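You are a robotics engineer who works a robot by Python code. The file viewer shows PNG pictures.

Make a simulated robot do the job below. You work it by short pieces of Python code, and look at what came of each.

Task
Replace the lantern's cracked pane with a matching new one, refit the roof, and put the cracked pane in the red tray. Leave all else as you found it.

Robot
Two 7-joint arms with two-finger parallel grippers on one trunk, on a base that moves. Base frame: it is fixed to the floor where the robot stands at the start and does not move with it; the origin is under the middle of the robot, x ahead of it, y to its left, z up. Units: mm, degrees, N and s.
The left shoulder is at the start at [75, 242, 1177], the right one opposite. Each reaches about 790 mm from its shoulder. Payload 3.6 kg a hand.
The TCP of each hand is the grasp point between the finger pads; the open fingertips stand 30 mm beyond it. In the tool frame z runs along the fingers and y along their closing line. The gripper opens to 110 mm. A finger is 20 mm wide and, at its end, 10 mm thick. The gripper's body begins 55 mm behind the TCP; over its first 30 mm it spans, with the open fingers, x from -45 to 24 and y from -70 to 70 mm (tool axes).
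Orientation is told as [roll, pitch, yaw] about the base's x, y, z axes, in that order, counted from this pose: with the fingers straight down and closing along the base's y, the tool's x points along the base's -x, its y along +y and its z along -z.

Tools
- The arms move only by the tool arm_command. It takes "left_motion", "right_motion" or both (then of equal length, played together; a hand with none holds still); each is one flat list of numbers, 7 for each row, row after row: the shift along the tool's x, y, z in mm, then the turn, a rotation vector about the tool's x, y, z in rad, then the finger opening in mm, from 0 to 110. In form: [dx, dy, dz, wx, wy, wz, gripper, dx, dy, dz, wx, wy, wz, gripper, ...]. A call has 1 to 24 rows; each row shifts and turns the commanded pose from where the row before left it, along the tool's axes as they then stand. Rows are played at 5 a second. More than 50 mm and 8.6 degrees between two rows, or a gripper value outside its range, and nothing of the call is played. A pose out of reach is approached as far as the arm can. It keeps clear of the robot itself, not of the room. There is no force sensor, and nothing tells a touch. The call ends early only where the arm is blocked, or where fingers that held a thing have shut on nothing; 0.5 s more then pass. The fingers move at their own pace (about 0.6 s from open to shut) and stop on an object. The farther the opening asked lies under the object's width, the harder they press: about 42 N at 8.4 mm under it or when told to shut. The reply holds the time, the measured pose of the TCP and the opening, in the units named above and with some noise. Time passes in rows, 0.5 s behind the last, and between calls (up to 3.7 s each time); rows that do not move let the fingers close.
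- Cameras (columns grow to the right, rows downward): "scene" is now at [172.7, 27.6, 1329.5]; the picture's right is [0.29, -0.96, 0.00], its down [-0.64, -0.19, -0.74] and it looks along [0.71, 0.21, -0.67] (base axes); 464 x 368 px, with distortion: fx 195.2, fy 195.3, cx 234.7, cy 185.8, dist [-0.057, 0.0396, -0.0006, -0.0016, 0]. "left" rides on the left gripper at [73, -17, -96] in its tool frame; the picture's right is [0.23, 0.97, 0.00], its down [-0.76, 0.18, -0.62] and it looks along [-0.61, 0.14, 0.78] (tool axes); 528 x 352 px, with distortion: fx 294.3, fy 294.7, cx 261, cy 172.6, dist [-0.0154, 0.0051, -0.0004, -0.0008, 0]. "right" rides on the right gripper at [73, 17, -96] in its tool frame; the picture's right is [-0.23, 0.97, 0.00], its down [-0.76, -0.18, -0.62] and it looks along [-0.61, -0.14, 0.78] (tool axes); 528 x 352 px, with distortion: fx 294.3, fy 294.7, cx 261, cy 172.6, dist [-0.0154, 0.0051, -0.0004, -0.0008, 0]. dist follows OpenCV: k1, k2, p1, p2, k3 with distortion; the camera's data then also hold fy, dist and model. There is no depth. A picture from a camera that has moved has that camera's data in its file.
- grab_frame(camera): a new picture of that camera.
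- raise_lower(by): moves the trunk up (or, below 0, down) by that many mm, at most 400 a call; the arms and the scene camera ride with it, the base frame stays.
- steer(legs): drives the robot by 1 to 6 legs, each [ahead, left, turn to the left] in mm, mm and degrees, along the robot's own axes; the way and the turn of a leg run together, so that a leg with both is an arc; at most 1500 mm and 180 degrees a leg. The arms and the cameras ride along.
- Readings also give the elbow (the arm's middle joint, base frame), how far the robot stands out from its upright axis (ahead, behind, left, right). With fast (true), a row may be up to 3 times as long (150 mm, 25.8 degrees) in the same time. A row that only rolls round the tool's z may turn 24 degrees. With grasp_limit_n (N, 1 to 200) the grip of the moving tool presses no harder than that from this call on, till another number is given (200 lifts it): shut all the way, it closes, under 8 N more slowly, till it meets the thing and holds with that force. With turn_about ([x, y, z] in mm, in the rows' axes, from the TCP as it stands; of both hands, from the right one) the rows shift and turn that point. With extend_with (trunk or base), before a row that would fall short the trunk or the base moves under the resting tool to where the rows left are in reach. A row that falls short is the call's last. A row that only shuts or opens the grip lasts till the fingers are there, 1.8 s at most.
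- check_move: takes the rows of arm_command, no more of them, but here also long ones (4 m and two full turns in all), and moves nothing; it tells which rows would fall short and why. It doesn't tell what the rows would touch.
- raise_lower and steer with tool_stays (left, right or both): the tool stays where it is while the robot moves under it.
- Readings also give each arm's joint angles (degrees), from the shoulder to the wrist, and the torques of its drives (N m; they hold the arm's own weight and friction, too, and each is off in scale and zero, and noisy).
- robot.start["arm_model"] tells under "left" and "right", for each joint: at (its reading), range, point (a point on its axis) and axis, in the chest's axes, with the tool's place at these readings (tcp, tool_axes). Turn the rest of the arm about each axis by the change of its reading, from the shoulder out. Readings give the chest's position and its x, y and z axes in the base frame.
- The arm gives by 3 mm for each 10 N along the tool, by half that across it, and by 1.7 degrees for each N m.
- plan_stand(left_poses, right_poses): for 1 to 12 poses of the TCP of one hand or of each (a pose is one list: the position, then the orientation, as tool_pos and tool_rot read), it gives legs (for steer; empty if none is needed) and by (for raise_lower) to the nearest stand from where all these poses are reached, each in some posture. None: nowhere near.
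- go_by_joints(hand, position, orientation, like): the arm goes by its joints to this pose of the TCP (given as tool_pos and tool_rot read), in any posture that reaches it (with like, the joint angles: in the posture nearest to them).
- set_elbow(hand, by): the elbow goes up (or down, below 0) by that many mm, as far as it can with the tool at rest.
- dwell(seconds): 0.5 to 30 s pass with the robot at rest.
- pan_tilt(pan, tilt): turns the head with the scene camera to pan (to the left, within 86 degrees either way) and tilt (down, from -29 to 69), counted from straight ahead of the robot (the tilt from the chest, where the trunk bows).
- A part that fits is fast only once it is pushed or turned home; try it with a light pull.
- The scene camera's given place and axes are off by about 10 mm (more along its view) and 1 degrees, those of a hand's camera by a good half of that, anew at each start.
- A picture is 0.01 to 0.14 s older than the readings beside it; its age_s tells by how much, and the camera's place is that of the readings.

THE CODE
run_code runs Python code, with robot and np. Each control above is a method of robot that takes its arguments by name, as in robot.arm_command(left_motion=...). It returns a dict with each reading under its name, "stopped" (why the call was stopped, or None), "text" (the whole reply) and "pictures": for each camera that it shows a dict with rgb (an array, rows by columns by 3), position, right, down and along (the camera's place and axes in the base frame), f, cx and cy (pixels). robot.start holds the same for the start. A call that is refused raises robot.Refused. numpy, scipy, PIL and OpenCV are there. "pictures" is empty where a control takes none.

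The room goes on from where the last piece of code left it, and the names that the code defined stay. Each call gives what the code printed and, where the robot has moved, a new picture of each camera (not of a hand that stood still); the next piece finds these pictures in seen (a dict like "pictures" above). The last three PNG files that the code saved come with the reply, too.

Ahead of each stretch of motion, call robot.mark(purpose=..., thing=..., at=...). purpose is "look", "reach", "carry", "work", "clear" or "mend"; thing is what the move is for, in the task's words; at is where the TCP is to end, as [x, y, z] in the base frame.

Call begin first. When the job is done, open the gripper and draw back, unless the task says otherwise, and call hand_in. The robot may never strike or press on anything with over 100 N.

Request:
begin()

```text
The code runs in /workdir/runs/start0.
time_s: 0.0
left_tool_pos: [393.7, 387.7, 1094.1]
left_tool_rot: [0.1, 0.0, 0.1]
left_grip_width: 110.2
left_joint angles: [-4.0, 116.5, 18.0, 116.7, 144.7, -98.2, 62.1]
left_joint torques: [8.78, 12.83, 5.68, -3.47, -0.08, -0.29, -0.14]
left_elbow: [135.2, 516.4, 1314.7]
right_tool_pos: [411.3, 24.7, 1102.8]
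right_tool_rot: [-0.2, 0.1, 0.0]
right_grip_width: 110.2
right_joint angles: [122.6, 8.9, -95.2, 96.5, -99.5, 104.2, -126.9]
right_joint torques: [14.75, 1.81, 5.72, -2.28, -0.08, 0.03, -0.09]
right_elbow: [362.2, -261.5, 1303.2]
trunk travel left (down, up): [-293.0, 470.0]
robot x, y, heading: [-2.0, 2.6, -0.1]
stands out: [470.0, 270.0, 595.0, 314.0]
chest position: [55.9, 0.4, 1179.6]
chest axes: [[0.988, 0.0, -0.1545], [0.0, 1.0, -0.0002], [0.1545, 0.0002, 0.988]]
head pan, tilt: [16.8, 42.3]
at 0 s; pictures: scene, right, left
```

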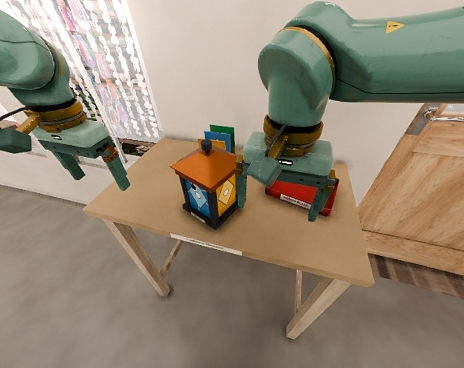

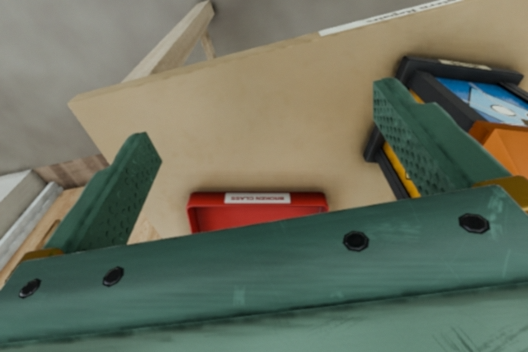

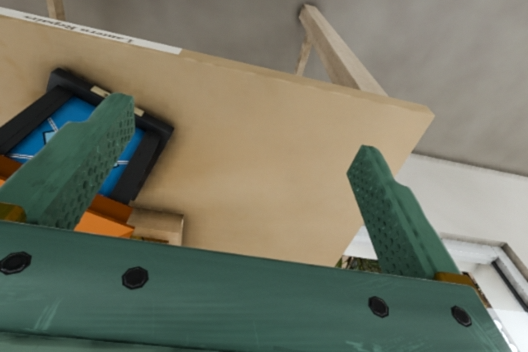

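```python
import cv2, json
from PIL import Image
S=robot.start
print(S.keys())
for k,p in S['pictures'].items():
    print(k,{a:(b if a!='rgb' else b.shape) for a,b in p.items()})
print(S['arm_model'])
def save(p,name,box=None,s=3):
    im=p['rgb'] if isinstance(p,dict) else p
    if box: im=im[box[1]:box[3],box[0]:box[2]]
    im=cv2.resize(np.ascontiguousarray(im),None,fx=s,fy=s,interpolation=cv2.INTER_CUBIC)
    Image.fromarray(im).save(name)
save(S['pictures']['scene'],'a.png',(150,110,350,260),6)
save(S['pictures']['left'],'b.png',None,2)
save(S['pictures']['right'],'c.png',None,2)
```

```text
dict_keys(['stopped', 'text', 'time_s', 'left_tool_pos', 'left_tool_rot', 'left_grip_width', 'left_joint angles', 'left_joint torques', 'left_elbow', 'right_tool_pos', 'right_tool_rot', 'right_grip_width', 'right_joint angles', 'right_joint torques', 'right_elbow', 'trunk travel left (down, up)', 'robot x, y, heading', 'stands out', 'chest position', 'chest axes', 'head pan, tilt', 'pictures', 'arm_model'])
scene {'position': array([ 172.7,   27.6, 1329.5]), 'right': array([ 0.2884, -0.9575,  0.    ]), 'down': array([-0.6442, -0.194 , -0.7398]), 'along': array([ 0.7084,  0.2133, -0.6728]), 'f': 195.2, 'cx': 234.7, 'cy': 185.8, 'fy': 195.3, 'dist': array([-0.057 ,  0.0396, -0.0006, -0.0016,  0.    ]), 'model': 'radial', 'age_s': 0.043, 'rgb': (368, 464, 3)}
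right {'position': array([ 338. ,   41.1, 1196.1]), 'right': array([ 2.263e-01,  9.740e-01, -6.000e-04]), 'down': array([ 0.7632, -0.1769,  0.6214]), 'along': array([ 0.6052, -0.141 , -0.7835]), 'f': 294.3, 'cx': 261.0, 'cy': 172.6, 'fy': 294.7, 'dist': array([-0.0154,  0.0051, -0.0004, -0.0008,  0.    ]), 'model': 'radial', 'age_s': 0.026, 'rgb': (352, 528, 3)}
left {'position': array([ 317.9,  371. , 1191.5]), 'right': array([-2.296e-01,  9.732e-01,  4.000e-04]), 'down': array([0.7609, 0.1792, 0.6237]), 'along': array([ 0.607 ,  0.1436, -0.7817]), 'f': 294.3, 'cx': 261.0, 'cy': 172.6, 'fy': 294.7, 'dist': array([-0.0154,  0.0051, -0.0004, -0.0008,  0.    ]), 'model': 'radial', 'age_s': 0.034, 'rgb': (352, 528, 3)}
{'left': {'at': [-3.98, 116.46, 17.99, 116.68, 144.7, -98.17, 62.11], 'range': [[-66.0, 170.0], [-23.0, 147.0], [-147.0, 147.0], [2.0, 144.0], [-164.0, 164.0], [-164.0, 164.0], [-172.0, 172.0]], 'point': [[19.4, 173.5, 0.2], [19.4, 241.5, 0.2], [22.2, 325.3, 41.9], [57.2, 516.8, 145.1], [149.1, 489.9, 158.4], [315.7, 387.1, 156.1], [324.3, 387.1, 101.7]], 'axis': [[0.0, -1.0, -0.0002], [0.9976, 0.0, -0.0688], [-0.0306, -0.8952, -0.4447], [0.2495, 0.424, -0.8706], [-0.8511, 0.5249, 0.0118], [-0.8332, -0.4064, 0.3751], [-0.1554, -0.0004, 0.9879]], 'slides': [False, False, False, False, False, False, False], 'tcp': [345.3, 387.2, -31.6], 'tool_axes': [[-0.9879, -0.0014, -0.1554], [-0.0014, 1.0, 0.0002], [0.1554, 0.0004, -0.9879]]}, 'right': {'at': [122.6, 8.87, -95.22, 96.52, -99.51, 104.18, -126.95], 'range': [[-66.0, 170.0], [-23.0, 147.0], [-147.0, 147.0], [2.0, 144.0], [-164.0, 164.0], [-164.0, 164.0], [-172.0, 172.0]], 'point': [[19.4, -173.9, 0.2], [19.4, -241.9, 0.1], [97.3, -256.4, 50.0], [284.2, -261.4, 166.5], [316.5, -170.9, 177.0], [332.7, 24.0, 166.4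], [341.2, 24.0, 112.0]], 'axis': [[0.0, -1.0, -0.0002], [0.5391, 0.0002, -0.8422], [0.8322, -0.1542, 0.5327], [-0.5251, 0.0897, 0.8463], [0.0827, 0.9951, -0.0542], [-0.607, 0.5203, -0.6007], [0.1541, 0.0003, -0.9881]], 'slides': [False, False, False, False, False, False, False], 'tcp': [362.0, 24.1, -21.4], 'tool_axes': [[-0.9881, -0.0004, -0.1541], [-0.0005, 1.0, 0.0002], [0.1541, 0.0003, -0.9881]]}}
at 0 s; pictures: a.png, b.png, c.png
```

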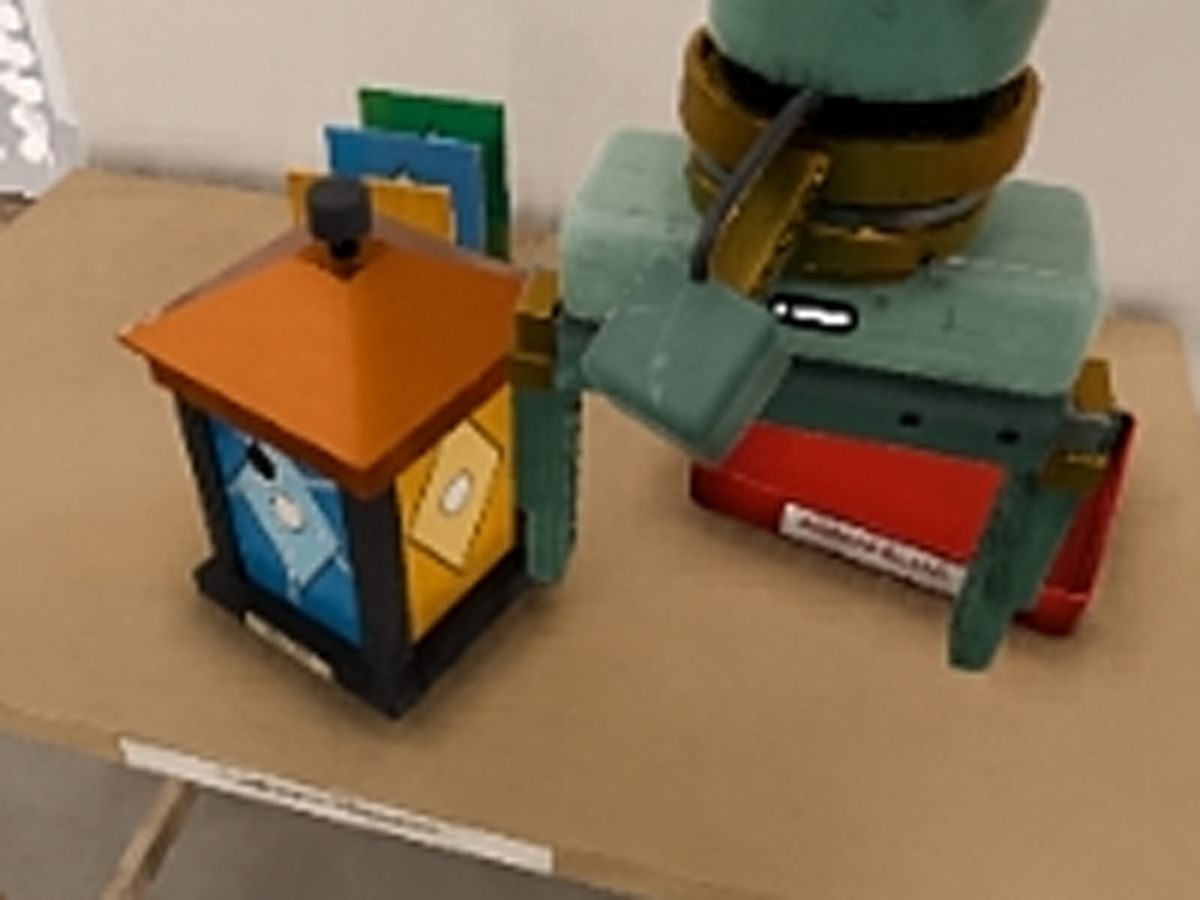

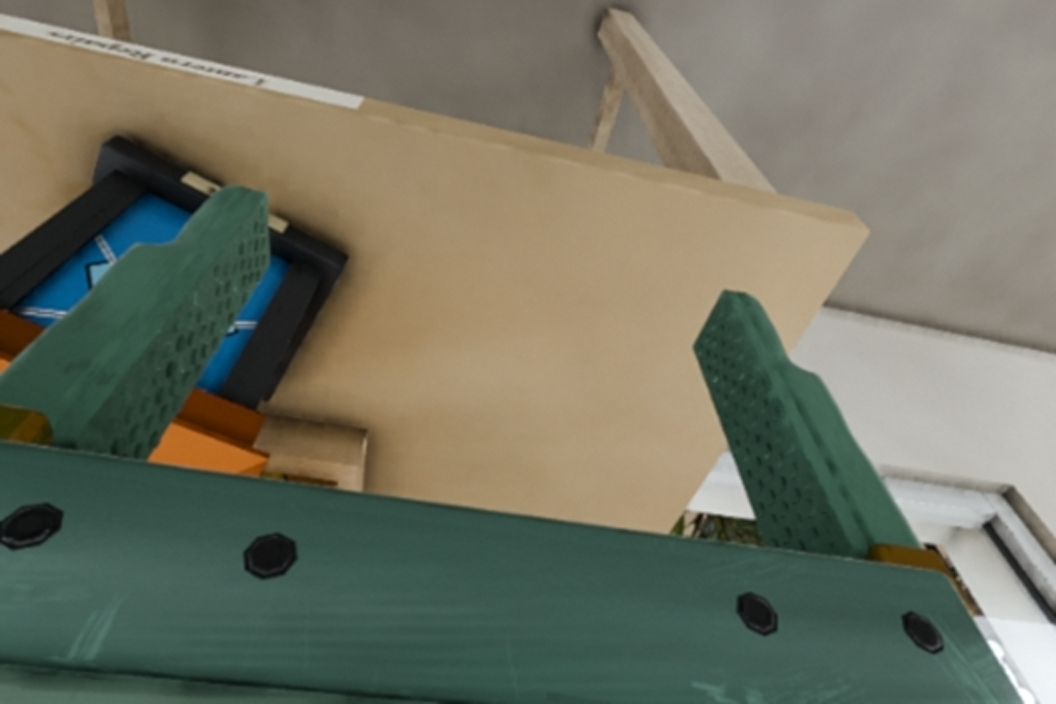

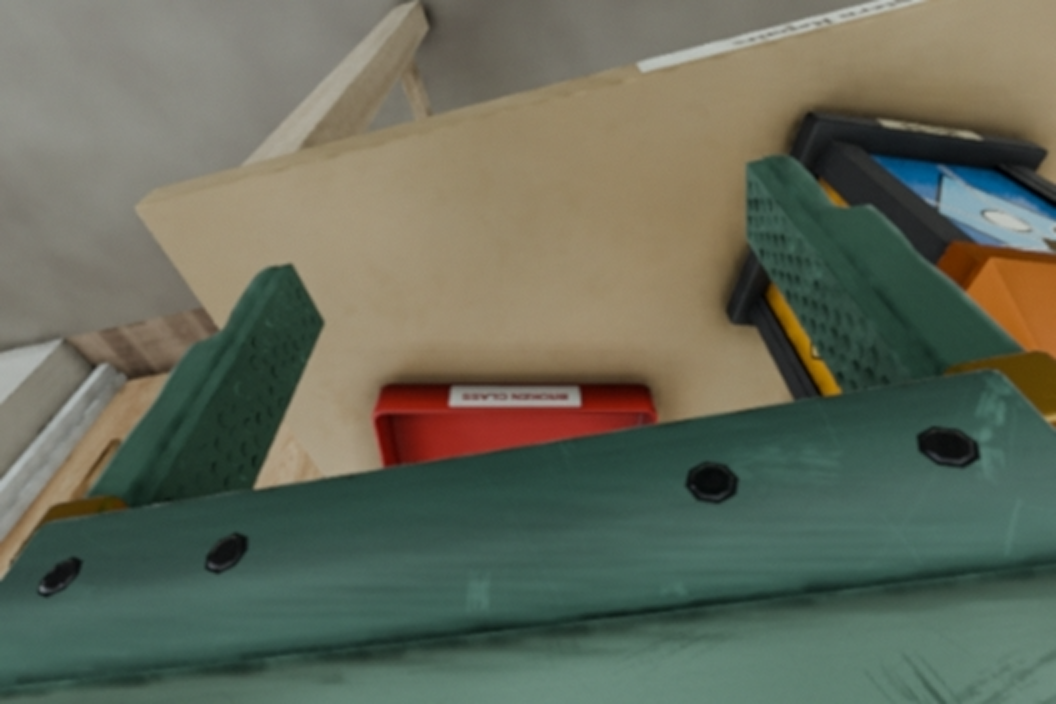

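```python
from scipy.spatial.transform import Rotation as Rot
from scipy.optimize import least_squares
np.set_printoptions(precision=2,suppress=True,linewidth=150)
def K(p): return np.array([[p['f'],0,p['cx']],[0,p.get('fy',p['f']),p['cy']],[0,0,1.]])
def Rc(p): return np.array([p['right'],p['down'],p['along']],float)
def ray(p,uv):
    n=cv2.undistortPoints(np.array([[uv]],float),K(p),np.array(p['dist'],float))[0,0]
    d=Rc(p).T@np.array([n[0],n[1],1.]); return np.array(p['position'],float),d/np.linalg.norm(d)
def proj(p,X):
    X=np.atleast_2d(np.array(X,float)); c=(X-p['position'])@Rc(p).T
    return cv2.projectPoints(c,np.zeros(3),np.zeros(3),K(p),np.array(p['dist'],float))[0][:,0]
def onz(p,uv,z):
    o,d=ray(p,uv); return o+d*(z-o[2])/d[2]
def tri(*obs):
    A=np.zeros((3,3));b=np.zeros(3)
    for p,uv in obs:
        o,d=ray(p,uv);M=np.eye(3)-np.outer(d,d);A+=M;b+=M@o
    X=np.linalg.solve(A,b)
    return X,[np.round(proj(p,X)[0]-uv,1) for p,uv in obs]
def avg(cam,n=6):
    ps=[robot.grab_frame(camera=cam)['pictures'][cam] for i in range(n)]
    p=dict(ps[-1]); p['rgb']=np.mean([q['rgb'].astype(float) for q in ps],0).round().astype(np.uint8)
    for k in ['position','right','down','along']: p[k]=np.mean([q[k] for q in ps],0)
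    return p
def zoom(p,name,box,s=6,pts=None,grid=10,gamma=1.0):
    im=p['rgb'][box[1]:box[3],box[0]:box[2]]
    if gamma!=1: im=(255*(im/255.)**gamma).astype(np.uint8)
    im=cv2.resize(np.ascontiguousarray(im),None,fx=s,fy=s,interpolation=cv2.INTER_CUBIC)
    f=lambda u,v:(int(round((u-box[0]+.5)*s-.5)),int(round((v-box[1]+.5)*s-.5)))
    if grid:
        for u in range((box[0]//grid+1)*grid,box[2],grid):
            x=f(u,0)[0]; cv2.line(im,(x,0),(x,8),(255,0,255),1); cv2.putText(im,str(u),(x-12,20),0,.38,(255,0,255),1)
            for v in range((box[1]//grid+1)*grid,box[3],grid):
                cv2.circle(im,f(u,v),1,(255,0,255),-1)
        for v in range((box[1]//grid+1)*grid,box[3],grid):
            y=f(0,v)[1]; cv2.line(im,(0,y),(8,y),(255,0,255),1); cv2.putText(im,str(v),(10,y+4),0,.38,(255,0,255),1)
    if pts is not None:
        for q in pts: cv2.drawMarker(im,f(*q),(0,255,0),0,9,1)
    Image.fromarray(im).save(name)
P0={c:avg(c) for c in ['scene','left','right']}
for c in P0: print(P0[c]['position'],P0[c]['along'])
zoom(P0['scene'],'a.png',(160,115,260,240),8,gamma=.8)
zoom(P0['left'],'b.png',(0,0,240,260),4,grid=20,gamma=.8)
zoom(P0['right'],'c.png',(300,0,528,220),5,grid=20,gamma=.8)
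```

```text
[ 172.7   27.6 1329.5] [ 0.71  0.21 -0.67]
[ 317.9  371.  1191.5] [ 0.61  0.14 -0.78]
[ 338.    41.1 1196.1] [ 0.61 -0.14 -0.78]
at 0 s; pictures: a.png, b.png, c.png
```

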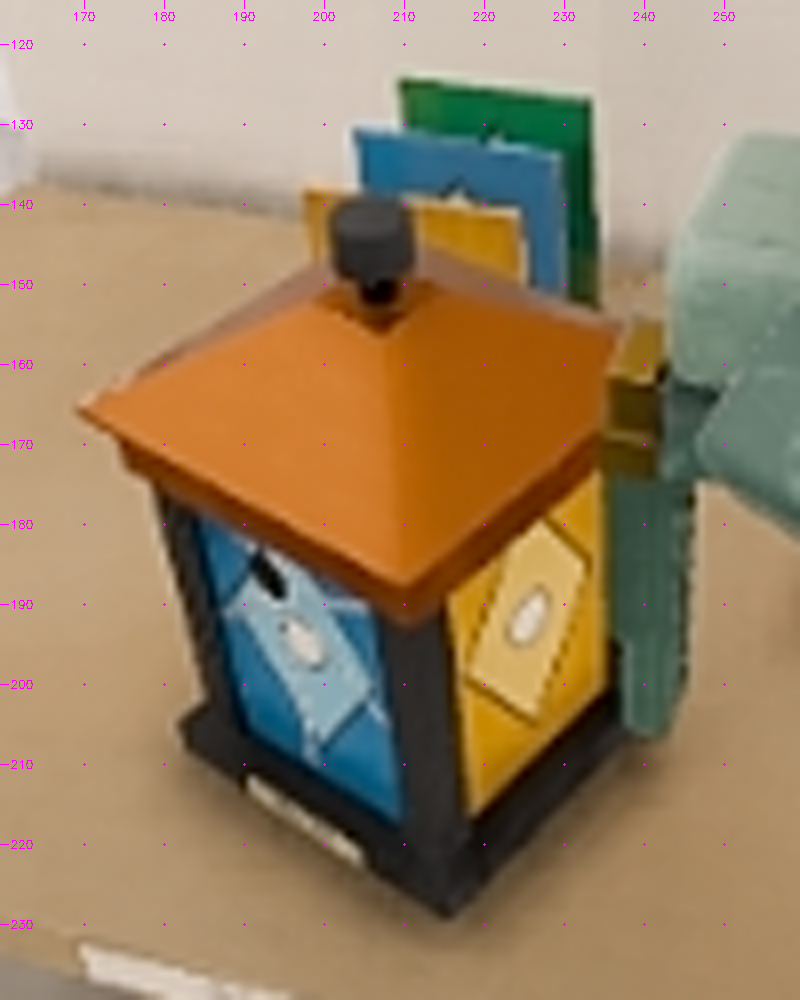

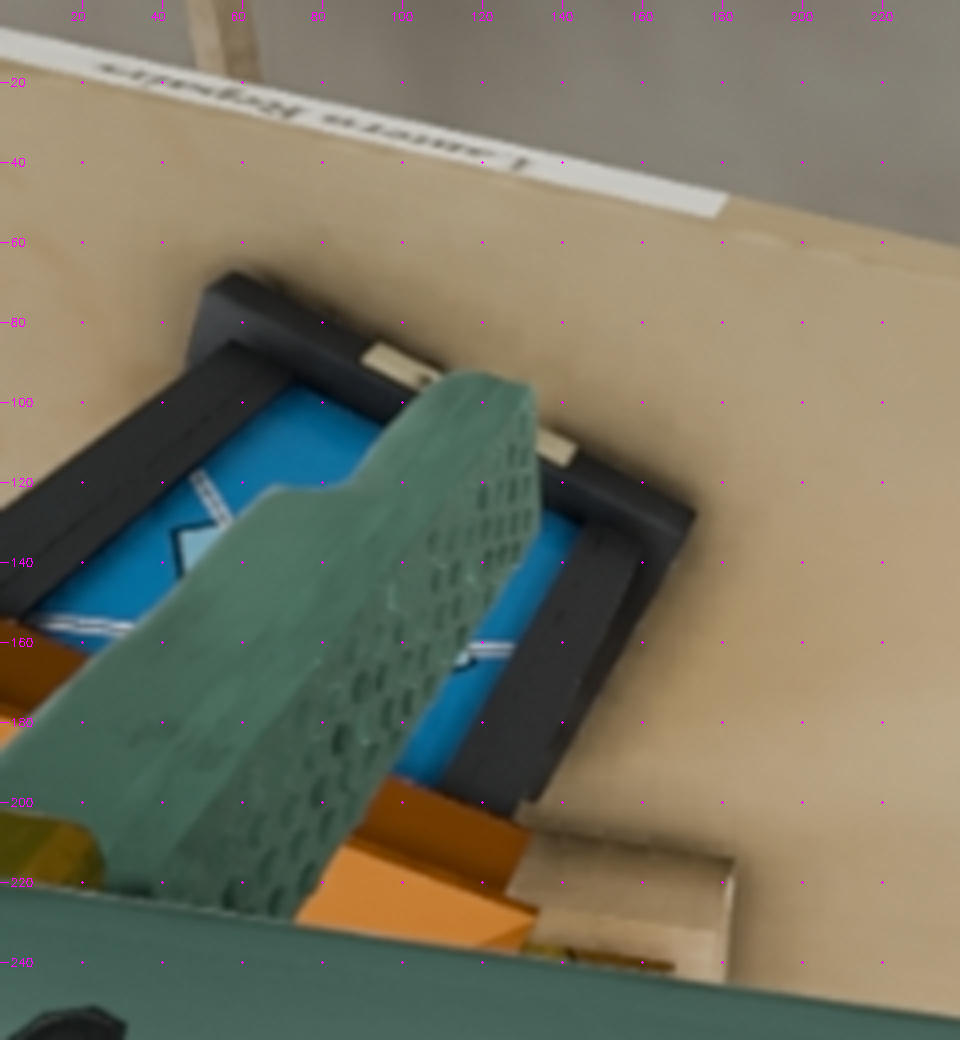

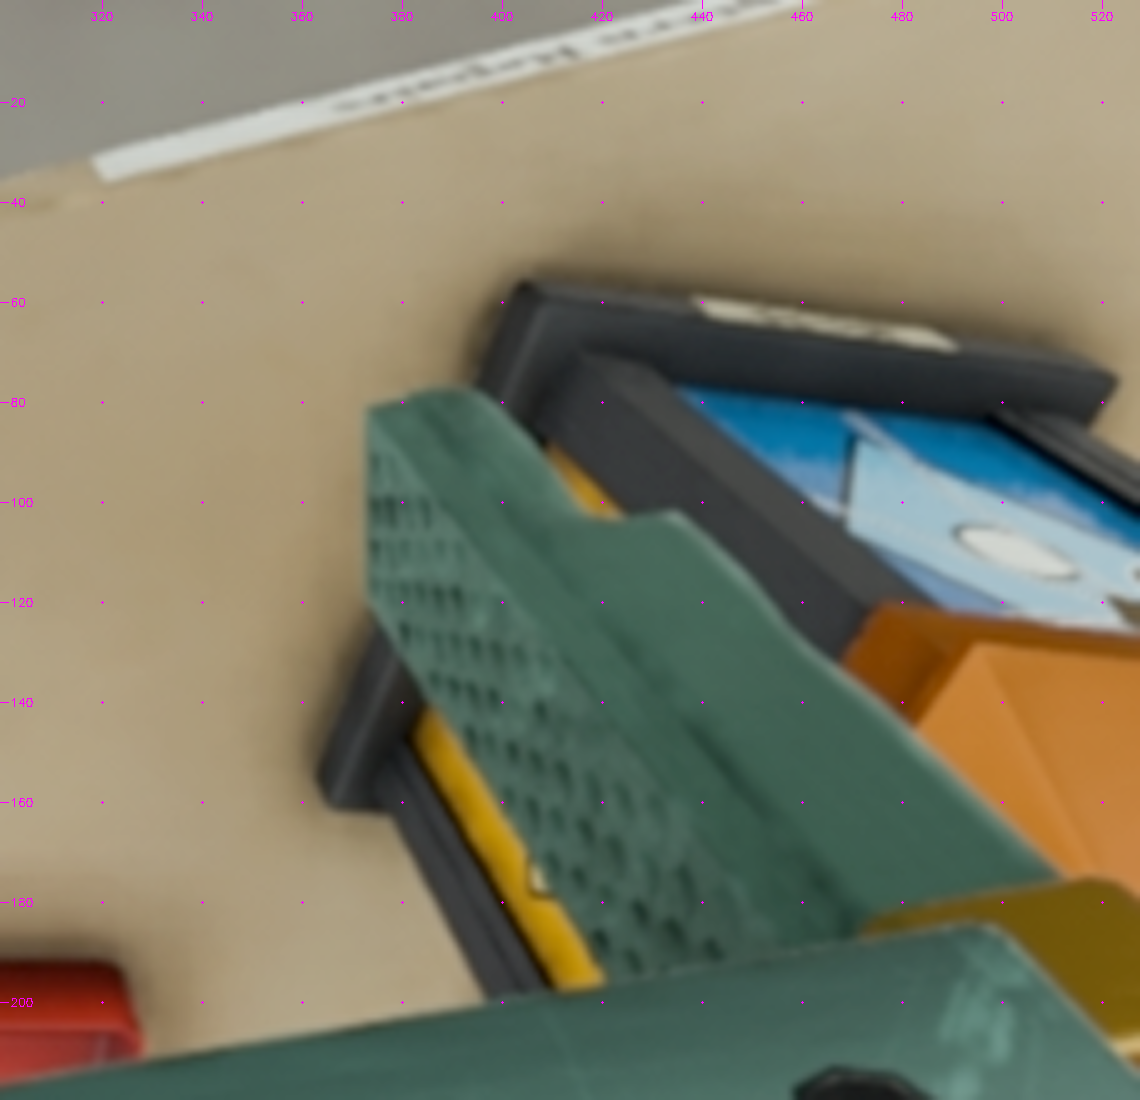

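```python
sc,L,Rr=P0['scene'],P0['left'],P0['right']
print('base NR',tri((sc,(215.5,229)),(L,(58,67)),(Rr,(404.5,55.5))))
print('base NR LR',tri((L,(58,67)),(Rr,(404.5,55.5))))
print('base NL',tri((sc,(182.7,208.5)),(L,(173,127.5)),(Rr,(516,71))))
print('label L',tri((sc,(169.6,232.6)),(L,(178.5,53.5))))
print('label R',tri((sc,(241.6,251)),(Rr,(321,36))))
print('roof NR',tri((sc,(209.7,187.5)),(Rr,(495,128))))
print('roof NL',tri((sc,(169,165.7)),(L,(133.5,227.5))))
print('table NL',tri((sc,(83,210)),(L,(434,115))))
print('table NR',tri((sc,(374.5,283)),(Rr,(67.5,104))))
zoom(sc,'a.png',(70,120,240,300),6,gamma=.8)
zoom(sc,'b.png',(230,140,390,300),6,gamma=.8)
```

```text
base NR (array([475.53, 175.51, 859.46]), [array([ 0.4, -0.3]), array([ 0.3, -3.9]), array([1.1, 2.7])])
base NR LR (array([476.15, 174.99, 859.41]), [array([-0.1, -3.4]), array([0.6, 3.4])])
base NL (array([523.15, 305.34, 857.42]), [array([ 0.7, -1. ]), array([ 1.1, -4.9]), array([1.1, 2.2])])
label L (array([435.39, 304.51, 846.24]), [array([ 0.7, -1.1]), array([ 1.2, -3.1])])
label R (array([433.4 ,  86.54, 851.13]), [array([0.1, 0. ]), array([ 0.2, -0. ])])
roof NR (array([ 478.31,  180.7 , 1015.13]), [array([0.2, 0.8]), array([2.2, 2.1])])
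roof NL (array([ 520.05,  311.65, 1028.52]), [array([ 0.1, -1.4]), array([ 0.8, -4.4])])
table NL (array([443.23, 652.42, 821.86]), [array([ 1.8, -1.2]), array([ 3.6, -3.7])])
table NR (array([ 444.65, -242.98,  843.77]), [array([-0.7,  0.5]), array([-0.7,  1.3])])
at 0 s; pictures: a.png, b.png
```

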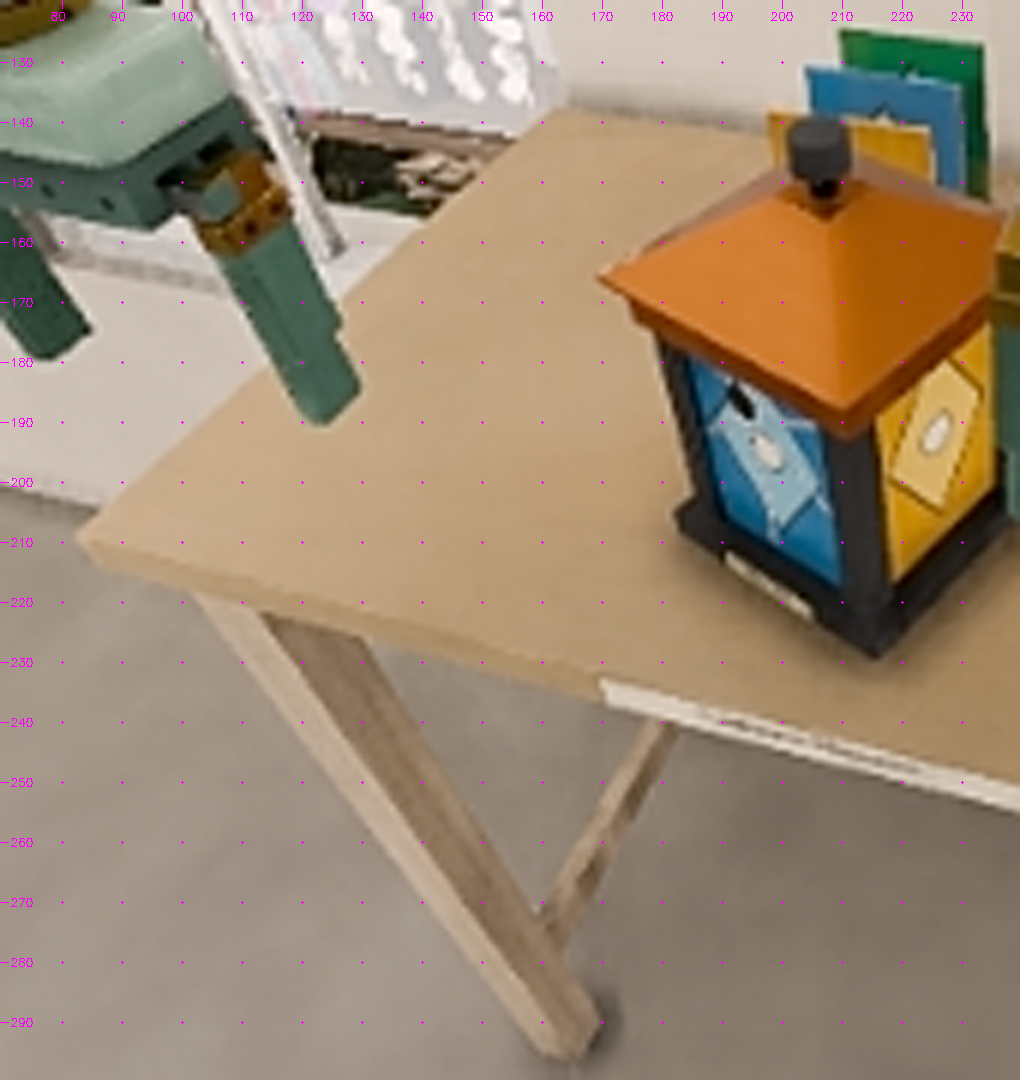

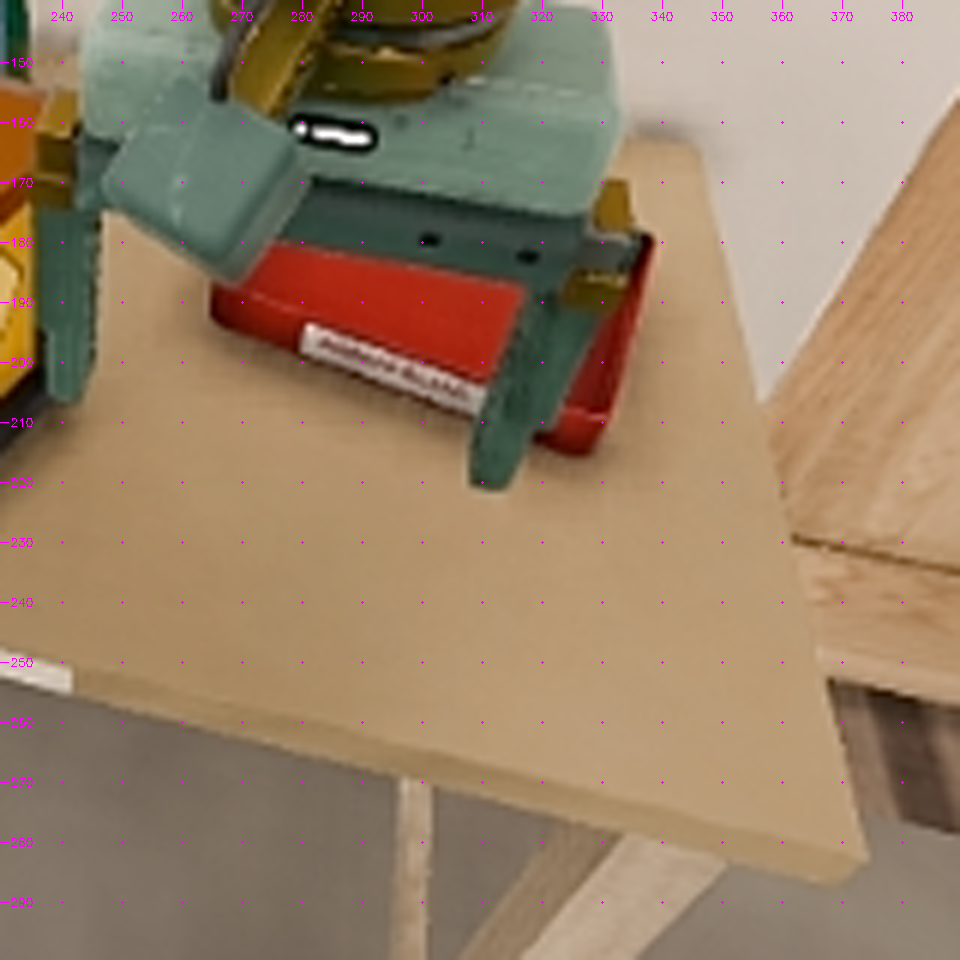

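```python
print('rack NL bottom',onz(L,(183,214),850))
for n,a,b in [('y',(197.5,138),(224.5,140.3)),('b',(203.5,130.5),(229.7,133.5)),('g',(209.3,124.3),(233.3,127))]:
    for z in (990,1005,1020):
        A,B=onz(sc,a,z),onz(sc,b,z);print(n,z,A,B,np.linalg.norm(A-B))
for z in (1060,1080,1100): print('knob top',onz(sc,(206,141.8),z))
print('tray',onz(sc,(264.5,193),850),onz(sc,(328,216),850),onz(sc,(338.5,178.5),885),onz(sc,(331,208.5),885),onz(Rr,(324,192),850),onz(Rr,(191,192),850))
print('table',[onz(sc,u,850) for u in [(82.5,209),(374.5,282.5),(346.5,163.5),(164,138)]])
print(robot.plan_stand(left_poses=[[565,216,1080,0,0,-20],[565,216,1180,0,0,-20],[520,235,1180,0,0,-110],[520,235,1000,0,0,-110],[800,290,1000,0,0,-90],[800,290,1150,0,0,-90],[560,470,940,0,0,-20]],right_poses=[[520,235,1000,0,0,70],[520,235,1180,0,0,70],[680,-60,1000,0,0,70]])['text'])
```

```text
rack NL bottom [699.18 327.05 850.  ]
y 990 [733.84 334.65 990.  ] [745.62 237.2  990.  ] 98.16245394580686
y 1005 [ 709.05  321.09 1005.  ] [ 720.31  227.94 1005.  ] 93.82537939739122
y 1020 [ 684.26  307.52 1020.  ] [ 694.99  218.68 1020.  ] 89.48830484897559
b 990 [793.43 337.53 990.  ] [798.76 235.25 990.  ] 102.41697739507808
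b 1005 [ 766.    323.84 1005.  ] [ 771.1   226.08 1005.  ] 97.89192684743098
b 1020 [ 738.58  310.14 1020.  ] [ 743.44  216.9  1020.  ] 93.36687629978401
g 990 [849.65 337.03 990.  ] [853.94 238.3  990.  ] 98.82188742547248
g 1005 [ 819.74  323.36 1005.  ] [ 823.84  228.99 1005.  ] 94.45567737721892
g 1020 [ 789.83  309.69 1020.  ] [ 793.74  219.68 1020.  ] 90.08946732896533
knob top [ 605.21  239.87 1060.  ]
knob top [ 573.12  224.12 1080.  ]
knob top [ 541.02  208.37 1100.  ]
tray [671.78  68.44 850.  ] [ 626.83 -143.59  850.  ] [ 785.19 -176.95  885.  ] [ 626.94 -141.47  885.  ] [666.09  67.25 850.  ] [ 618.48 -138.11  850.  ]
table [array([425.2 , 624.28, 850.  ]), array([ 444.14, -241.59,  850.  ]), array([ 949.72, -235.91,  850.  ]), array([917.91, 624.58, 850.  ])]
legs: [[225.0, 150.0, 0.0], [0.0, 0.0, -15.0]]
by: 100.0
at 0 s; pictures: scene
```

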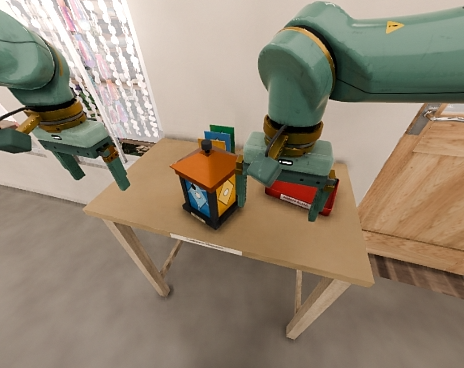

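```python
AM=S['arm_model']
R0=np.diag([-1.,1,-1])
def rpy2R(r): return Rot.from_euler('xyz',r,degrees=True).as_matrix()@R0
def R2rpy(R): return Rot.from_matrix(R@R0.T).as_euler('xyz',degrees=True)
def fk(h,q,full=False):
    m=AM[h];R=np.eye(3);t=np.zeros(3);pts=[];axs=[]
    for i in range(7):
        a=np.array(m['axis'][i]);a=a/np.linalg.norm(a);p=np.array(m['point'][i])
        pts.append(R@p+t);axs.append(R@a)
        Ri=Rot.from_rotvec(a*np.radians(q[i]-m['at'][i])).as_matrix()
        t=t+R@(p-Ri@p);R=R@Ri
    P=R@np.array(m['tcp'])+t;Rt=R@np.array(m['tool_axes']).T
    return (P,Rt,np.array(pts),np.array(axs)) if full else (P,Rt)
def chest(x,y,hd,dz=0):
    Rz=Rot.from_euler('z',hd,degrees=True).as_matrix()
    return np.array([x,y,0])+Rz@np.array([57.9,-2,1179.6+dz]),Rz@np.array(S['chest axes']).T
def ik(h,P,R,ch,q0,it=60):
    Pc=ch[1].T@(np.array(P,float)-ch[0]);Rcq=ch[1].T@R;q=np.array(q0,float);rg=np.array(AM[h]['range'])
    for k in range(it):
        p,r,pts,ax=fk(h,q,True)
        e=np.r_[Pc-p,200*Rot.from_matrix(Rcq@r.T).as_rotvec()]
        if np.linalg.norm(e)<.2 and k>2:break
        J=np.vstack([np.cross(ax,p-pts).T,200*ax.T])
        Ji=J.T@np.linalg.inv(J@J.T+100*np.eye(6))
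        u=(q-rg.mean(1))/(np.ptp(rg,axis=1)/2)
        dq=Ji@e-(np.eye(7)-Ji@J)@(0.1*u**5)*(k<5)
        dq*=min(1,.2/np.abs(dq).max())
        q=np.clip(q+np.degrees(dq),rg[:,0]+1,rg[:,1]-1)
    return q,np.linalg.norm(e),ch[0]+ch[1]@pts[3]
def simpath(h,poses,ch,q0,verbose=True):
    q=np.array(q0,float);p,r=fk(h,q);p=ch[0]+ch[1]@p;r=ch[1]@r;worst=0
    for ps in poses:
        P=np.array(ps[:3],float);R=rpy2R(ps[3:]);w=Rot.from_matrix(R@r.T).as_rotvec()
        n=int(max(np.linalg.norm(P-p)/60,np.linalg.norm(w)/.25))+1
        for i in range(1,n+1):
            q,e,el=ik(h,p+(P-p)*i/n,Rot.from_rotvec(w*i/n).as_matrix()@r,ch,q,25);worst=max(worst,e)
        p,r=P,R
        if verbose:print(h,ps,'q',q.round(),'e',round(e,1),'el',el.round())
    return worst
print(fk('left',S['left_joint angles'])[0],chest(-2,2.6,-.1))
LP=[[565,216,1150,0,0,-60],[565,216,1070,0,0,-60],[560,470,1130,0,0,-60],[560,470,920,0,0,-60],[560,470,1100,0,0,-70],[790,285,1100,0,0,-90],[790,285,990,0,0,-90],[790,285,1160,0,0,-90],[520,235,1180,0,0,-110],[520,235,1010,0,0,-110]]
RP=[[520,235,1100,0,0,70],[520,235,1010,0,0,70],[520,235,1180,0,0,70],[520,-100,1180,0,0,40],[700,-60,1000,0,0,70]]
for st in [(150,100,0,0),(180,100,-10,0),(160,130,-15,50)]:
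    print(st);simpath('left',LP,chest(*st),S['left_joint angles']);simpath('right',RP,chest(*st),S['right_joint angles'])
```

```text
[345.21 387.18 -31.62] (array([  55.9,    0.5, 1179.6]), array([[ 0.99,  0.  ,  0.15],
       [-0.  ,  1.  , -0.  ],
       [-0.15, -0.  ,  0.99]]))
(150, 100, 0, 0)
left [565, 216, 1150, 0, 0, -60] q [ -40.  146.   71.  109.  155. -101.   41.] e 14.7 el [ 439.  491. 1351.]
left [565, 216, 1070, 0, 0, -60] q [-51. 146.  72. 116. 140. -94.  45.] e 5.7 el [ 470.  491. 1305.]
left [560, 470, 1130, 0, 0, -60] q [ -27.  111.   53.  112.  152. -120.   19.] e 0.1 el [ 319.  623. 1273.]
left [560, 470, 920, 0, 0, -60] q [-50. 110.  40. 117. 113. -80.   5.] e 0.1 el [ 344.  627. 1221.]
left [560, 470, 1100, 0, 0, -70] q [ -19.  113.   38.  114.  145. -107.    1.] e 0.0 el [ 312.  620. 1287.]
left [790, 285, 1100, 0, 0, -90] q [ -65.  146.   81.   54.  143. -117.  -17.] e 134.2 el [ 492.  490. 1249.]
left [790, 285, 990, 0, 0, -90] q [-65. 146.  66.  59. 138. -94. -28.] e 133.8 el [ 493.  492. 1242.]
left [790, 285, 1160, 0, 0, -90] q [ -62.  146.   85.   49.  149. -129.  -12.] e 156.1 el [ 488.  490. 1264.]
left [520, 235, 1180, 0, 0, -110] q [ -38.  142.   79.  116.  162. -110.    1.] e 0.1 el [ 425.  508. 1352.]
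left [520, 235, 1010, 0, 0, -110] q [-55. 142.  67. 129. 127. -86.   0.] e 0.1 el [ 470.  508. 1281.]
right [520, 235, 1100, 0, 0, 70] q [ 127.  -12.  -97.   82.  -90.   98. -171.] e 68.1 el [ 492.  -52. 1316.]
right [520, 235, 1010, 0, 0, 70] q [ 121.  -14. -106.   86.  -91.   85. -171.] e 38.8 el [ 506.  -43. 1279.]
right [520, 235, 1180, 0, 0, 70] q [ 134.  -12.  -93.   73.  -89.  110. -171.] e 103.7 el [ 471.  -50. 1350.]
right [520, -100, 1180, 0, 0, 40] q [ 145.   48. -105.  119.  -92.  114. -171.] e 64.3 el [ 391. -357. 1337.]
right [700, -60, 1000, 0, 0, 70] q [ 122.   25. -123.   86.  -90.   83. -171.] e 183.6 el [ 503. -255. 1276.]
(180, 100, -10, 0)
left [565, 216, 1150, 0, 0, -60] q [-20. 139.  54. 125. 158. -92.  41.] e 0.1 el [ 465.  484. 1387.]
left [565, 216, 1070, 0, 0, -60] q [-32. 137.  53. 132. 141. -81.  45.] e 0.0 el [ 502.  483. 1351.]
left [560, 470, 1130, 0, 0, -60] q [ -43.   86.   85.  124.  163. -163.   60.] e 87.8 el [ 361.  629. 1180.]
left [560, 470, 920, 0, 0, -60] q [ -37.   74.   39.  130.  112. -110.   15.] e 0.0 el [ 318.  629. 1113.]
left [560, 470, 1100, 0, 0, -70] q [ -45.   84.   81.  127.  163. -149.   35.] e 8.0 el [ 351.  631. 1170.]
left [790, 285, 1100, 0, 0, -90] q [ -54.  140.   66.   77.  146. -108.  -13.] e 0.1 el [ 559.  459. 1284.]
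left [790, 285, 990, 0, 0, -90] q [-63. 139.  61.  81. 133. -91. -18.] e 0.1 el [ 570.  463. 1241.]
left [790, 285, 1160, 0, 0, -90] q [ -46.  144.   61.   71.  156. -114.  -14.] e 0.1 el [ 549.  443. 1320.]
left [520, 235, 1180, 0, 0, -110] q [ -18.  132.   63.  130.  163. -103.    2.] e 20.3 el [ 448.  515. 1373.]
left [520, 235, 1010, 0, 0, -110] q [-41. 132.  53. 143. 124. -78.   8.] e 10.0 el [ 516.  503. 1310.]
right [520, 235, 1100, 0, 0, 70] q [ 129.  -22.  -93.   77.  -90.   99. -171.] e 82.9 el [ 478.  -54. 1313.]
right [520, 235, 1010, 0, 0, 70] q [ 120.  -22. -102.   81.  -92.   87. -171.] e 63.1 el [ 496.  -58. 1273.]
right [520, 235, 1180, 0, 0, 70] q [ 136.  -22.  -88.   68.  -89.  111. -171.] e 119.5 el [ 455.  -50. 1347.]
right [520, -100, 1180, 0, 0, 40] q [ 139.   38.  -98.  116.  -91.  112. -171.] e 64.9 el [ 386. -355. 1344.]
right [700, -60, 1000, 0, 0, 70] q [ 119.   13. -118.   81.  -90.   85. -171.] e 191.0 el [ 496. -251. 1270.]
(160, 130, -15, 50)
left [565, 216, 1150, 0, 0, -60] q [-26. 138.  51. 128. 148. -84.  45.] e 0.1 el [ 498.  487. 1418.]
left [565, 216, 1070, 0, 0, -60] q [-38. 138.  48. 132. 129. -75.  50.] e 0.0 el [ 533.  477. 1380.]
left [560, 470, 1130, 0, 0, -60] q [ -33.   80.   68.  130.  163. -152.   52.] e 3.9 el [ 366.  646. 1197.]
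left [560, 470, 920, 0, 0, -60] q [ -23.   60.   24.  128.  104. -119.   18.] e 0.0 el [ 315.  623. 1090.]
left [560, 470, 1100, 0, 0, -70] q [ -40.   77.   68.  132.  151. -141.   31.] e 0.1 el [ 354.  647. 1191.]
left [790, 285, 1100, 0, 0, -90] q [-54. 138.  56.  79. 142. -96. -17.] e 0.1 el [ 566.  465. 1327.]
left [790, 285, 990, 0, 0, -90] q [-65. 139.  53.  80. 131. -80. -21.] e 0.1 el [ 582.  459. 1281.]
left [790, 285, 1160, 0, 0, -90] q [ -47.  141.   54.   75.  151. -104.  -16.] e 0.1 el [ 557.  457. 1357.]
left [520, 235, 1180, 0, 0, -110] q [-23. 131.  59. 135. 155. -94.   5.] e 0.0 el [ 480.  519. 1408.]
left [520, 235, 1010, 0, 0, -110] q [-49. 134.  48. 143. 110. -73.  14.] e 0.0 el [ 551.  489. 1335.]
right [520, 235, 1100, 0, 0, 70] q [ 124.  -22.  -99.   77.  -91.   93. -171.] e 95.4 el [ 454.  -53. 1340.]
right [520, 235, 1010, 0, 0, 70] q [ 115.  -22. -108.   79.  -94.   82. -171.] e 86.4 el [ 470.  -58. 1294.]
right [520, 235, 1180, 0, 0, 70] q [ 131.  -22.  -92.   71.  -90.  104. -171.] e 121.3 el [ 436.  -48. 1375.]
right [520, -100, 1180, 0, 0, 40] q [ 136.   34. -107.  114.  -91.  101. -171.] e 77.3 el [ 346. -331. 1386.]
right [700, -60, 1000, 0, 0, 70] q [ 111.    6. -120.   67.  -90.   82. -171.] e 222.7 el [ 468. -211. 1279.]
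at 0 s; pictures: none, as the robot has not moved
```

```python
r=robot.grab_frame(camera='left');print(r['text'],r.keys())
ST={k:v for k,v in S.items()}
def pose(h): return np.array(ST[h+'_tool_pos'],float),rpy2R(ST[h+'_tool_rot'])
def longrows(p,R,poses,g=110):
    rows=[]
    for P,Rn in poses:
        rows+=list(R.T@(P-p))+list(Rot.from_matrix(R.T@Rn).as_rotvec())+[g];p,R=P,Rn
    return [float(x) for x in rows]
def chk(h,poses,stand=None):
    ps=[(np.array(q[:3],float),rpy2R(q[3:6])) for q in poses]
    if stand is not None:
        x,y,hd,dz=stand;cx,cy,chd=ST['robot x, y, heading']
        Rz=Rot.from_euler('z',chd-hd,degrees=True).as_matrix()
        ps=[(Rz@(P-[x,y,dz])+[cx,cy,0],Rz@R) for P,R in ps]
    try: return robot.check_move(**{h+'_motion':longrows(*pose(h),ps)})['text']
    except robot.Refused as e: return 'REF '+str(e)
LP=[[565,216,1150,0,0,-60],[565,216,1070,0,0,-60],[565,216,1130,0,0,-60],[620,470,1110,0,0,-60],[620,470,920,0,0,-60],[620,470,1050,0,0,-70],[790,285,1080,0,0,-90],[790,285,990,0,0,-90],[790,285,1160,0,0,-90],[520,235,1170,0,0,-110],[520,235,1010,0,0,-110]]
RP=[[520,235,1100,0,0,-110],[520,235,1010,0,0,-110],[520,235,1180,0,0,-110],[580,-100,1180,0,0,-100],[700,-60,1000,0,0,-100]]
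for st in [(150,100,0,0),(150,100,-15,0),(150,100,-15,60),(160,130,-15,50),(140,80,-20,50)]:
    print(st);print(chk('left',LP,st));print(chk('right',RP,st))
```

```text
taken dict_keys(['stopped', 'text', 'taken', 'pictures'])
(150, 100, 0, 0)
left hand would fall short: row 7, 8, 9, 10 (row 7: joint 1, 2 at its end (1 is at the shoulder); short by 69.0 mm and 5.0 degrees; another posture of the arm reaches the last pose; with extend_with the robot looks for a place from which the rows are in reach)
every row is in reach
(150, 100, -15, 0)
left hand would fall short: row 10 (row 10: joint 5 at its end (1 is at the shoulder); short by 12.0 mm and 1.0 degrees; another posture of the arm reaches the last pose; with extend_with the robot looks for a place from which the rows are in reach)
right hand would fall short: row 1, 2, 3 (row 1: joint 2 at its end (1 is at the shoulder); short by 30.0 mm and 12.0 degrees; another posture of the arm reaches the last pose; with extend_with the robot looks for a place from which the rows are in reach)
(150, 100, -15, 60)
every row is in reach
right hand would fall short: row 1, 2, 3 (row 1: joint 2 at its end (1 is at the shoulder); short by 32.0 mm and 13.0 degrees; another posture of the arm reaches the last pose; with extend_with the robot looks for a place from which the rows are in reach)
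(160, 130, -15, 50)
every row is in reach
every row is in reach
(140, 80, -20, 50)
left hand would fall short: row 11 (row 11: joint 4 at its end (1 is at the shoulder); short by 101.0 mm and 0.0 degrees; the last pose is in reach with the trunk moved by 50.0 mm; with extend_with the robot looks for a place from which the rows are in reach)
right hand would fall short: row 1, 2, 3, 4 (row 1: joint 2 at its end (1 is at the shoulder); short by 86.0 mm and 27.0 degrees; another posture of the arm reaches the last pose; with extend_with the robot looks for a place from which the rows are in reach)
at 0 s; pictures: scene
```

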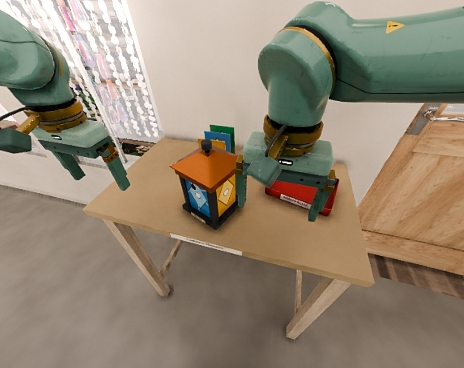

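```python
LP=[[565,216,1150,0,0,-60],[565,216,1070,0,0,-60],[565,216,1130,0,0,-60],[640,470,1110,0,0,-60],[640,470,920,0,0,-60],[640,470,1050,0,0,-70],[800,285,1080,0,0,-90],[800,285,990,0,0,-90],[800,285,1170,0,0,-90],[515,235,1190,0,0,-110],[515,235,1000,0,0,-110]]
RP=[[515,235,1100,0,0,-110],[515,235,1000,0,0,-110],[515,235,1190,0,0,-110],[580,-100,1180,0,0,-100],[700,-60,1000,0,0,-100]]
for x in (130,160):
  for y in (130,170,210):
    for hd in (-5,-15,-20):
      for dz in (60,110):
        st=(x,y,hd,dz);a=chk('left',LP,st);b=chk('right',RP,st)
        f=lambda t:'OK' if t.startswith('every') else t.split('short: ')[1].split(';')[0][:50]
        print(st,f(a),'|',f(b))
```

```text
(130, 130, -5, 60) row 2, 7, 8, 9, 10 (row 2: the arm would meet the  | OK
(130, 130, -5, 110) row 2, 3, 7, 8, 9, 10, 11 (row 2: the arm would me | OK
(130, 130, -15, 60) OK | row 1, 2, 3 (row 1: joint 2 at its end (1 is at th
(130, 130, -15, 110) row 8 (row 8: joint 1, 2 at its end (1 is at the s | row 1, 2, 3 (row 1: joint 2 at its end (1 is at th
(130, 130, -20, 60) OK | row 1, 2, 3 (row 1: joint 2 at its end (1 is at th
(130, 130, -20, 110) OK | row 1, 2, 3 (row 1: joint 2 at its end (1 is at th
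(130, 170, -5, 60) row 1, 2, 3, 7, 8, 9, 10, 11 (row 1: joint 2 at it | OK
(130, 170, -5, 110) row 1, 2, 3, 4, 7, 8, 9, 10, 11 (row 1: the arm wo | OK
(130, 170, -15, 60) row 8, 9 (row 8: joint 1, 2 at its end (1 is at th | OK
(130, 170, -15, 110) row 7, 8, 9 (row 7: joint 1, 2 at its end (1 is at | OK
(130, 170, -20, 60) OK | OK
(130, 170, -20, 110) OK | OK
(130, 210, -5, 60) row 1, 2, 3, 4, 7, 8, 9, 10, 11 (row 1: joint 2 at | OK
(130, 210, -5, 110) row 1, 2, 3, 4, 7, 8, 9, 10, 11 (row 1: joint 2 at | OK
(130, 210, -15, 60) row 2, 3, 7, 8, 9, 10 (row 2: the arm would meet t | OK
(130, 210, -15, 110) row 1, 2, 3, 7, 8, 9, 11 (row 1: the arm would mee | OK
(130, 210, -20, 60) OK | OK
(130, 210, -20, 110) row 8, 9 (row 8: joint 1, 2 at its end (1 is at th | OK
(160, 130, -5, 60) row 2, 3, 7, 8, 9, 10 (row 2: the arm would meet t | OK
(160, 130, -5, 110) row 2, 3, 7, 8, 9, 10, 11 (row 2: the arm would me | OK
(160, 130, -15, 60) OK | OK
(160, 130, -15, 110) OK | OK
(160, 130, -20, 60) row 11 (row 11: joint 4 at its end (1 is at the sh | row 1, 2, 3 (row 1: joint 2 at its end (1 is at th
(160, 130, -20, 110) row 10, 11 (row 10: joint 4 at its end (1 is at th | row 1, 2, 3 (row 1: joint 2 at its end (1 is at th
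(160, 170, -5, 60) row 1, 2, 3, 7, 8, 9, 10, 11 (row 1: the arm would | OK
(160, 170, -5, 110) row 1, 2, 3, 4, 7, 8, 9, 10, 11 (row 1: the arm wo | OK
(160, 170, -15, 60) OK | OK
(160, 170, -15, 110) row 8 (row 8: joint 1, 2 at its end (1 is at the s | OK
(160, 170, -20, 60) row 11 (row 11: joint 4 at its end (1 is at the sh | OK
(160, 170, -20, 110) OK | OK
(160, 210, -5, 60) row 1, 2, 3, 4, 7, 8, 9, 10, 11 (row 1: the arm wo | OK
(160, 210, -5, 110) row 1, 2, 3, 4, 7, 8, 9, 10, 11 (row 1: the arm wo | OK
(160, 210, -15, 60) row 1, 2, 3, 8, 9, 11 (row 1: the arm would meet t | OK
(160, 210, -15, 110) row 1, 2, 3, 7, 8, 9, 11 (row 1: the arm would mee | OK
(160, 210, -20, 60) OK | OK
(160, 210, -20, 110) row 8 (row 8: joint 1, 2 at its end (1 is at the s | OK
at 0 s; pictures: scene
```

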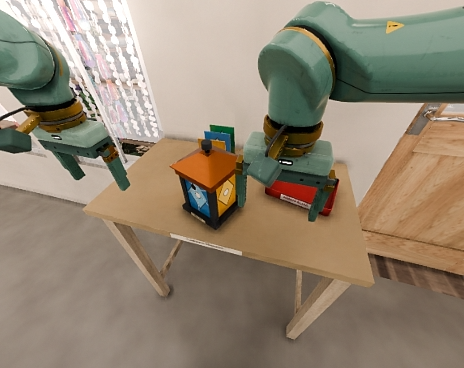

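```python
def upd(r,show=True):
    for k,v in r.items():
        if k not in('pictures',): ST[k]=v
    if show: print(r['text'])
    return r
robot.mark(purpose='reach',thing="lantern's roof",at=[643,400,1164])
r=upd(robot.raise_lower(by=70))
P1={c:avg(c) for c in ['scene','left','right']};ST1=dict(ST)
for c in P1: print(P1[c]['position'],P1[c]['along'])
for x in (130,150,170):
  for y in (150,170,190):
    for hd in (-17,-20,-23):
        st=(x,y,hd,0);a=chk('left',LP,st);b=chk('right',RP,st)
        print(st,f(a),'|',f(b))
```

```text
time_s: 1.4
left_tool_pos: [392.5, 387.5, 1163.1]
left_tool_rot: [0.1, -0.2, 0.0]
left_grip_width: 110.2
left_joint angles: [-7.3, 132.3, 6.4, 112.7, 149.0, -79.5, 45.4]
left_joint torques: [9.64, 11.24, 4.91, -4.49, 0.0, -0.42, -0.09]
left_elbow: [129.8, 471.0, 1447.7]
right_tool_pos: [412.0, 25.4, 1172.0]
right_tool_rot: [-0.1, 0.4, 0.1]
right_grip_width: 110.2
right_joint angles: [122.7, 7.4, -101.1, 91.9, -93.5, 99.5, -130.6]
right_joint torques: [15.72, 2.96, 5.76, -2.5, 0.01, 0.13, -0.14]
right_elbow: [335.4, -253.0, 1388.3]
trunk travel left (down, up): [-363.0, 400.0]
robot x, y, heading: [-2.0, 2.6, -0.1]
stands out: [472.0, 270.0, 547.0, 312.0]
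chest position: [36.6, -0.8, 1249.3]
chest axes: [[0.9952, 0.0, -0.098], [0.0, 1.0, -0.0004], [0.098, 0.0004, 0.9952]]
head pan, tilt: [16.8, 42.3]
[ 147.    27.9 1400.9] [ 0.71  0.21 -0.67]
[ 318.1  370.8 1258.6] [ 0.61  0.14 -0.78]
[ 338.3   40.8 1266.7] [ 0.6  -0.14 -0.78]
(130, 150, -17, 0) row 8, 9 (row 8: joint 1, 2 at its end (1 is at th | OK
(130, 150, -20, 0) OK | row 1, 2, 3 (row 1: joint 2 at its end (1 is at th
(130, 150, -23, 0) OK | row 1, 2, 3, 5 (row 1: joint 2 at its end (1 is at
(130, 170, -17, 0) row 7, 8, 9 (row 7: joint 1, 2 at its end (1 is at | OK
(130, 170, -20, 0) row 8 (row 8: joint 1, 2 at its end (1 is at the s | OK
(130, 170, -23, 0) OK | row 1, 2, 3, 5 (row 1: joint 2 at its end (1 is at
(130, 190, -17, 0) row 7, 8, 9 (row 7: joint 1, 2 at its end (1 is at | OK
(130, 190, -20, 0) row 8, 9 (row 8: joint 1, 2 at its end (1 is at th | OK
(130, 190, -23, 0) OK | row 5 (row 5: the arm is stretched
(150, 150, -17, 0) row 8 (row 8: joint 1, 2 at its end (1 is at the s | OK
(150, 150, -20, 0) OK | row 1, 2, 3 (row 1: joint 2 at its end (1 is at th
(150, 150, -23, 0) OK | row 1, 2, 3 (row 1: joint 2 at its end (1 is at th
(150, 170, -17, 0) row 8, 9 (row 8: joint 1, 2 at its end (1 is at th | OK
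(150, 170, -20, 0) OK | OK
(150, 170, -23, 0) OK | row 1, 2, 3 (row 1: joint 2 at its end (1 is at th
(150, 190, -17, 0) row 7, 8, 9 (row 7: joint 1, 2 at its end (1 is at | OK
(150, 190, -20, 0) row 8 (row 8: joint 1, 2 at its end (1 is at the s | OK
(150, 190, -23, 0) OK | OK
(170, 150, -17, 0) OK | OK
(170, 150, -20, 0) OK | OK
(170, 150, -23, 0) row 11 (row 11: joint 4 at its end (1 is at the sh | row 1, 2, 3 (row 1: joint 2 at its end (1 is at th
(170, 170, -17, 0) row 8 (row 8: joint 1, 2 at its end (1 is at the s | OK
(170, 170, -20, 0) OK | OK
(170, 170, -23, 0) OK | OK
(170, 190, -17, 0) row 8 (row 8: joint 1, 2 at its end (1 is at the s | OK
(170, 190, -20, 0) OK | OK
(170, 190, -23, 0) OK | OK
at 1 s; pictures: scene, right, left
```

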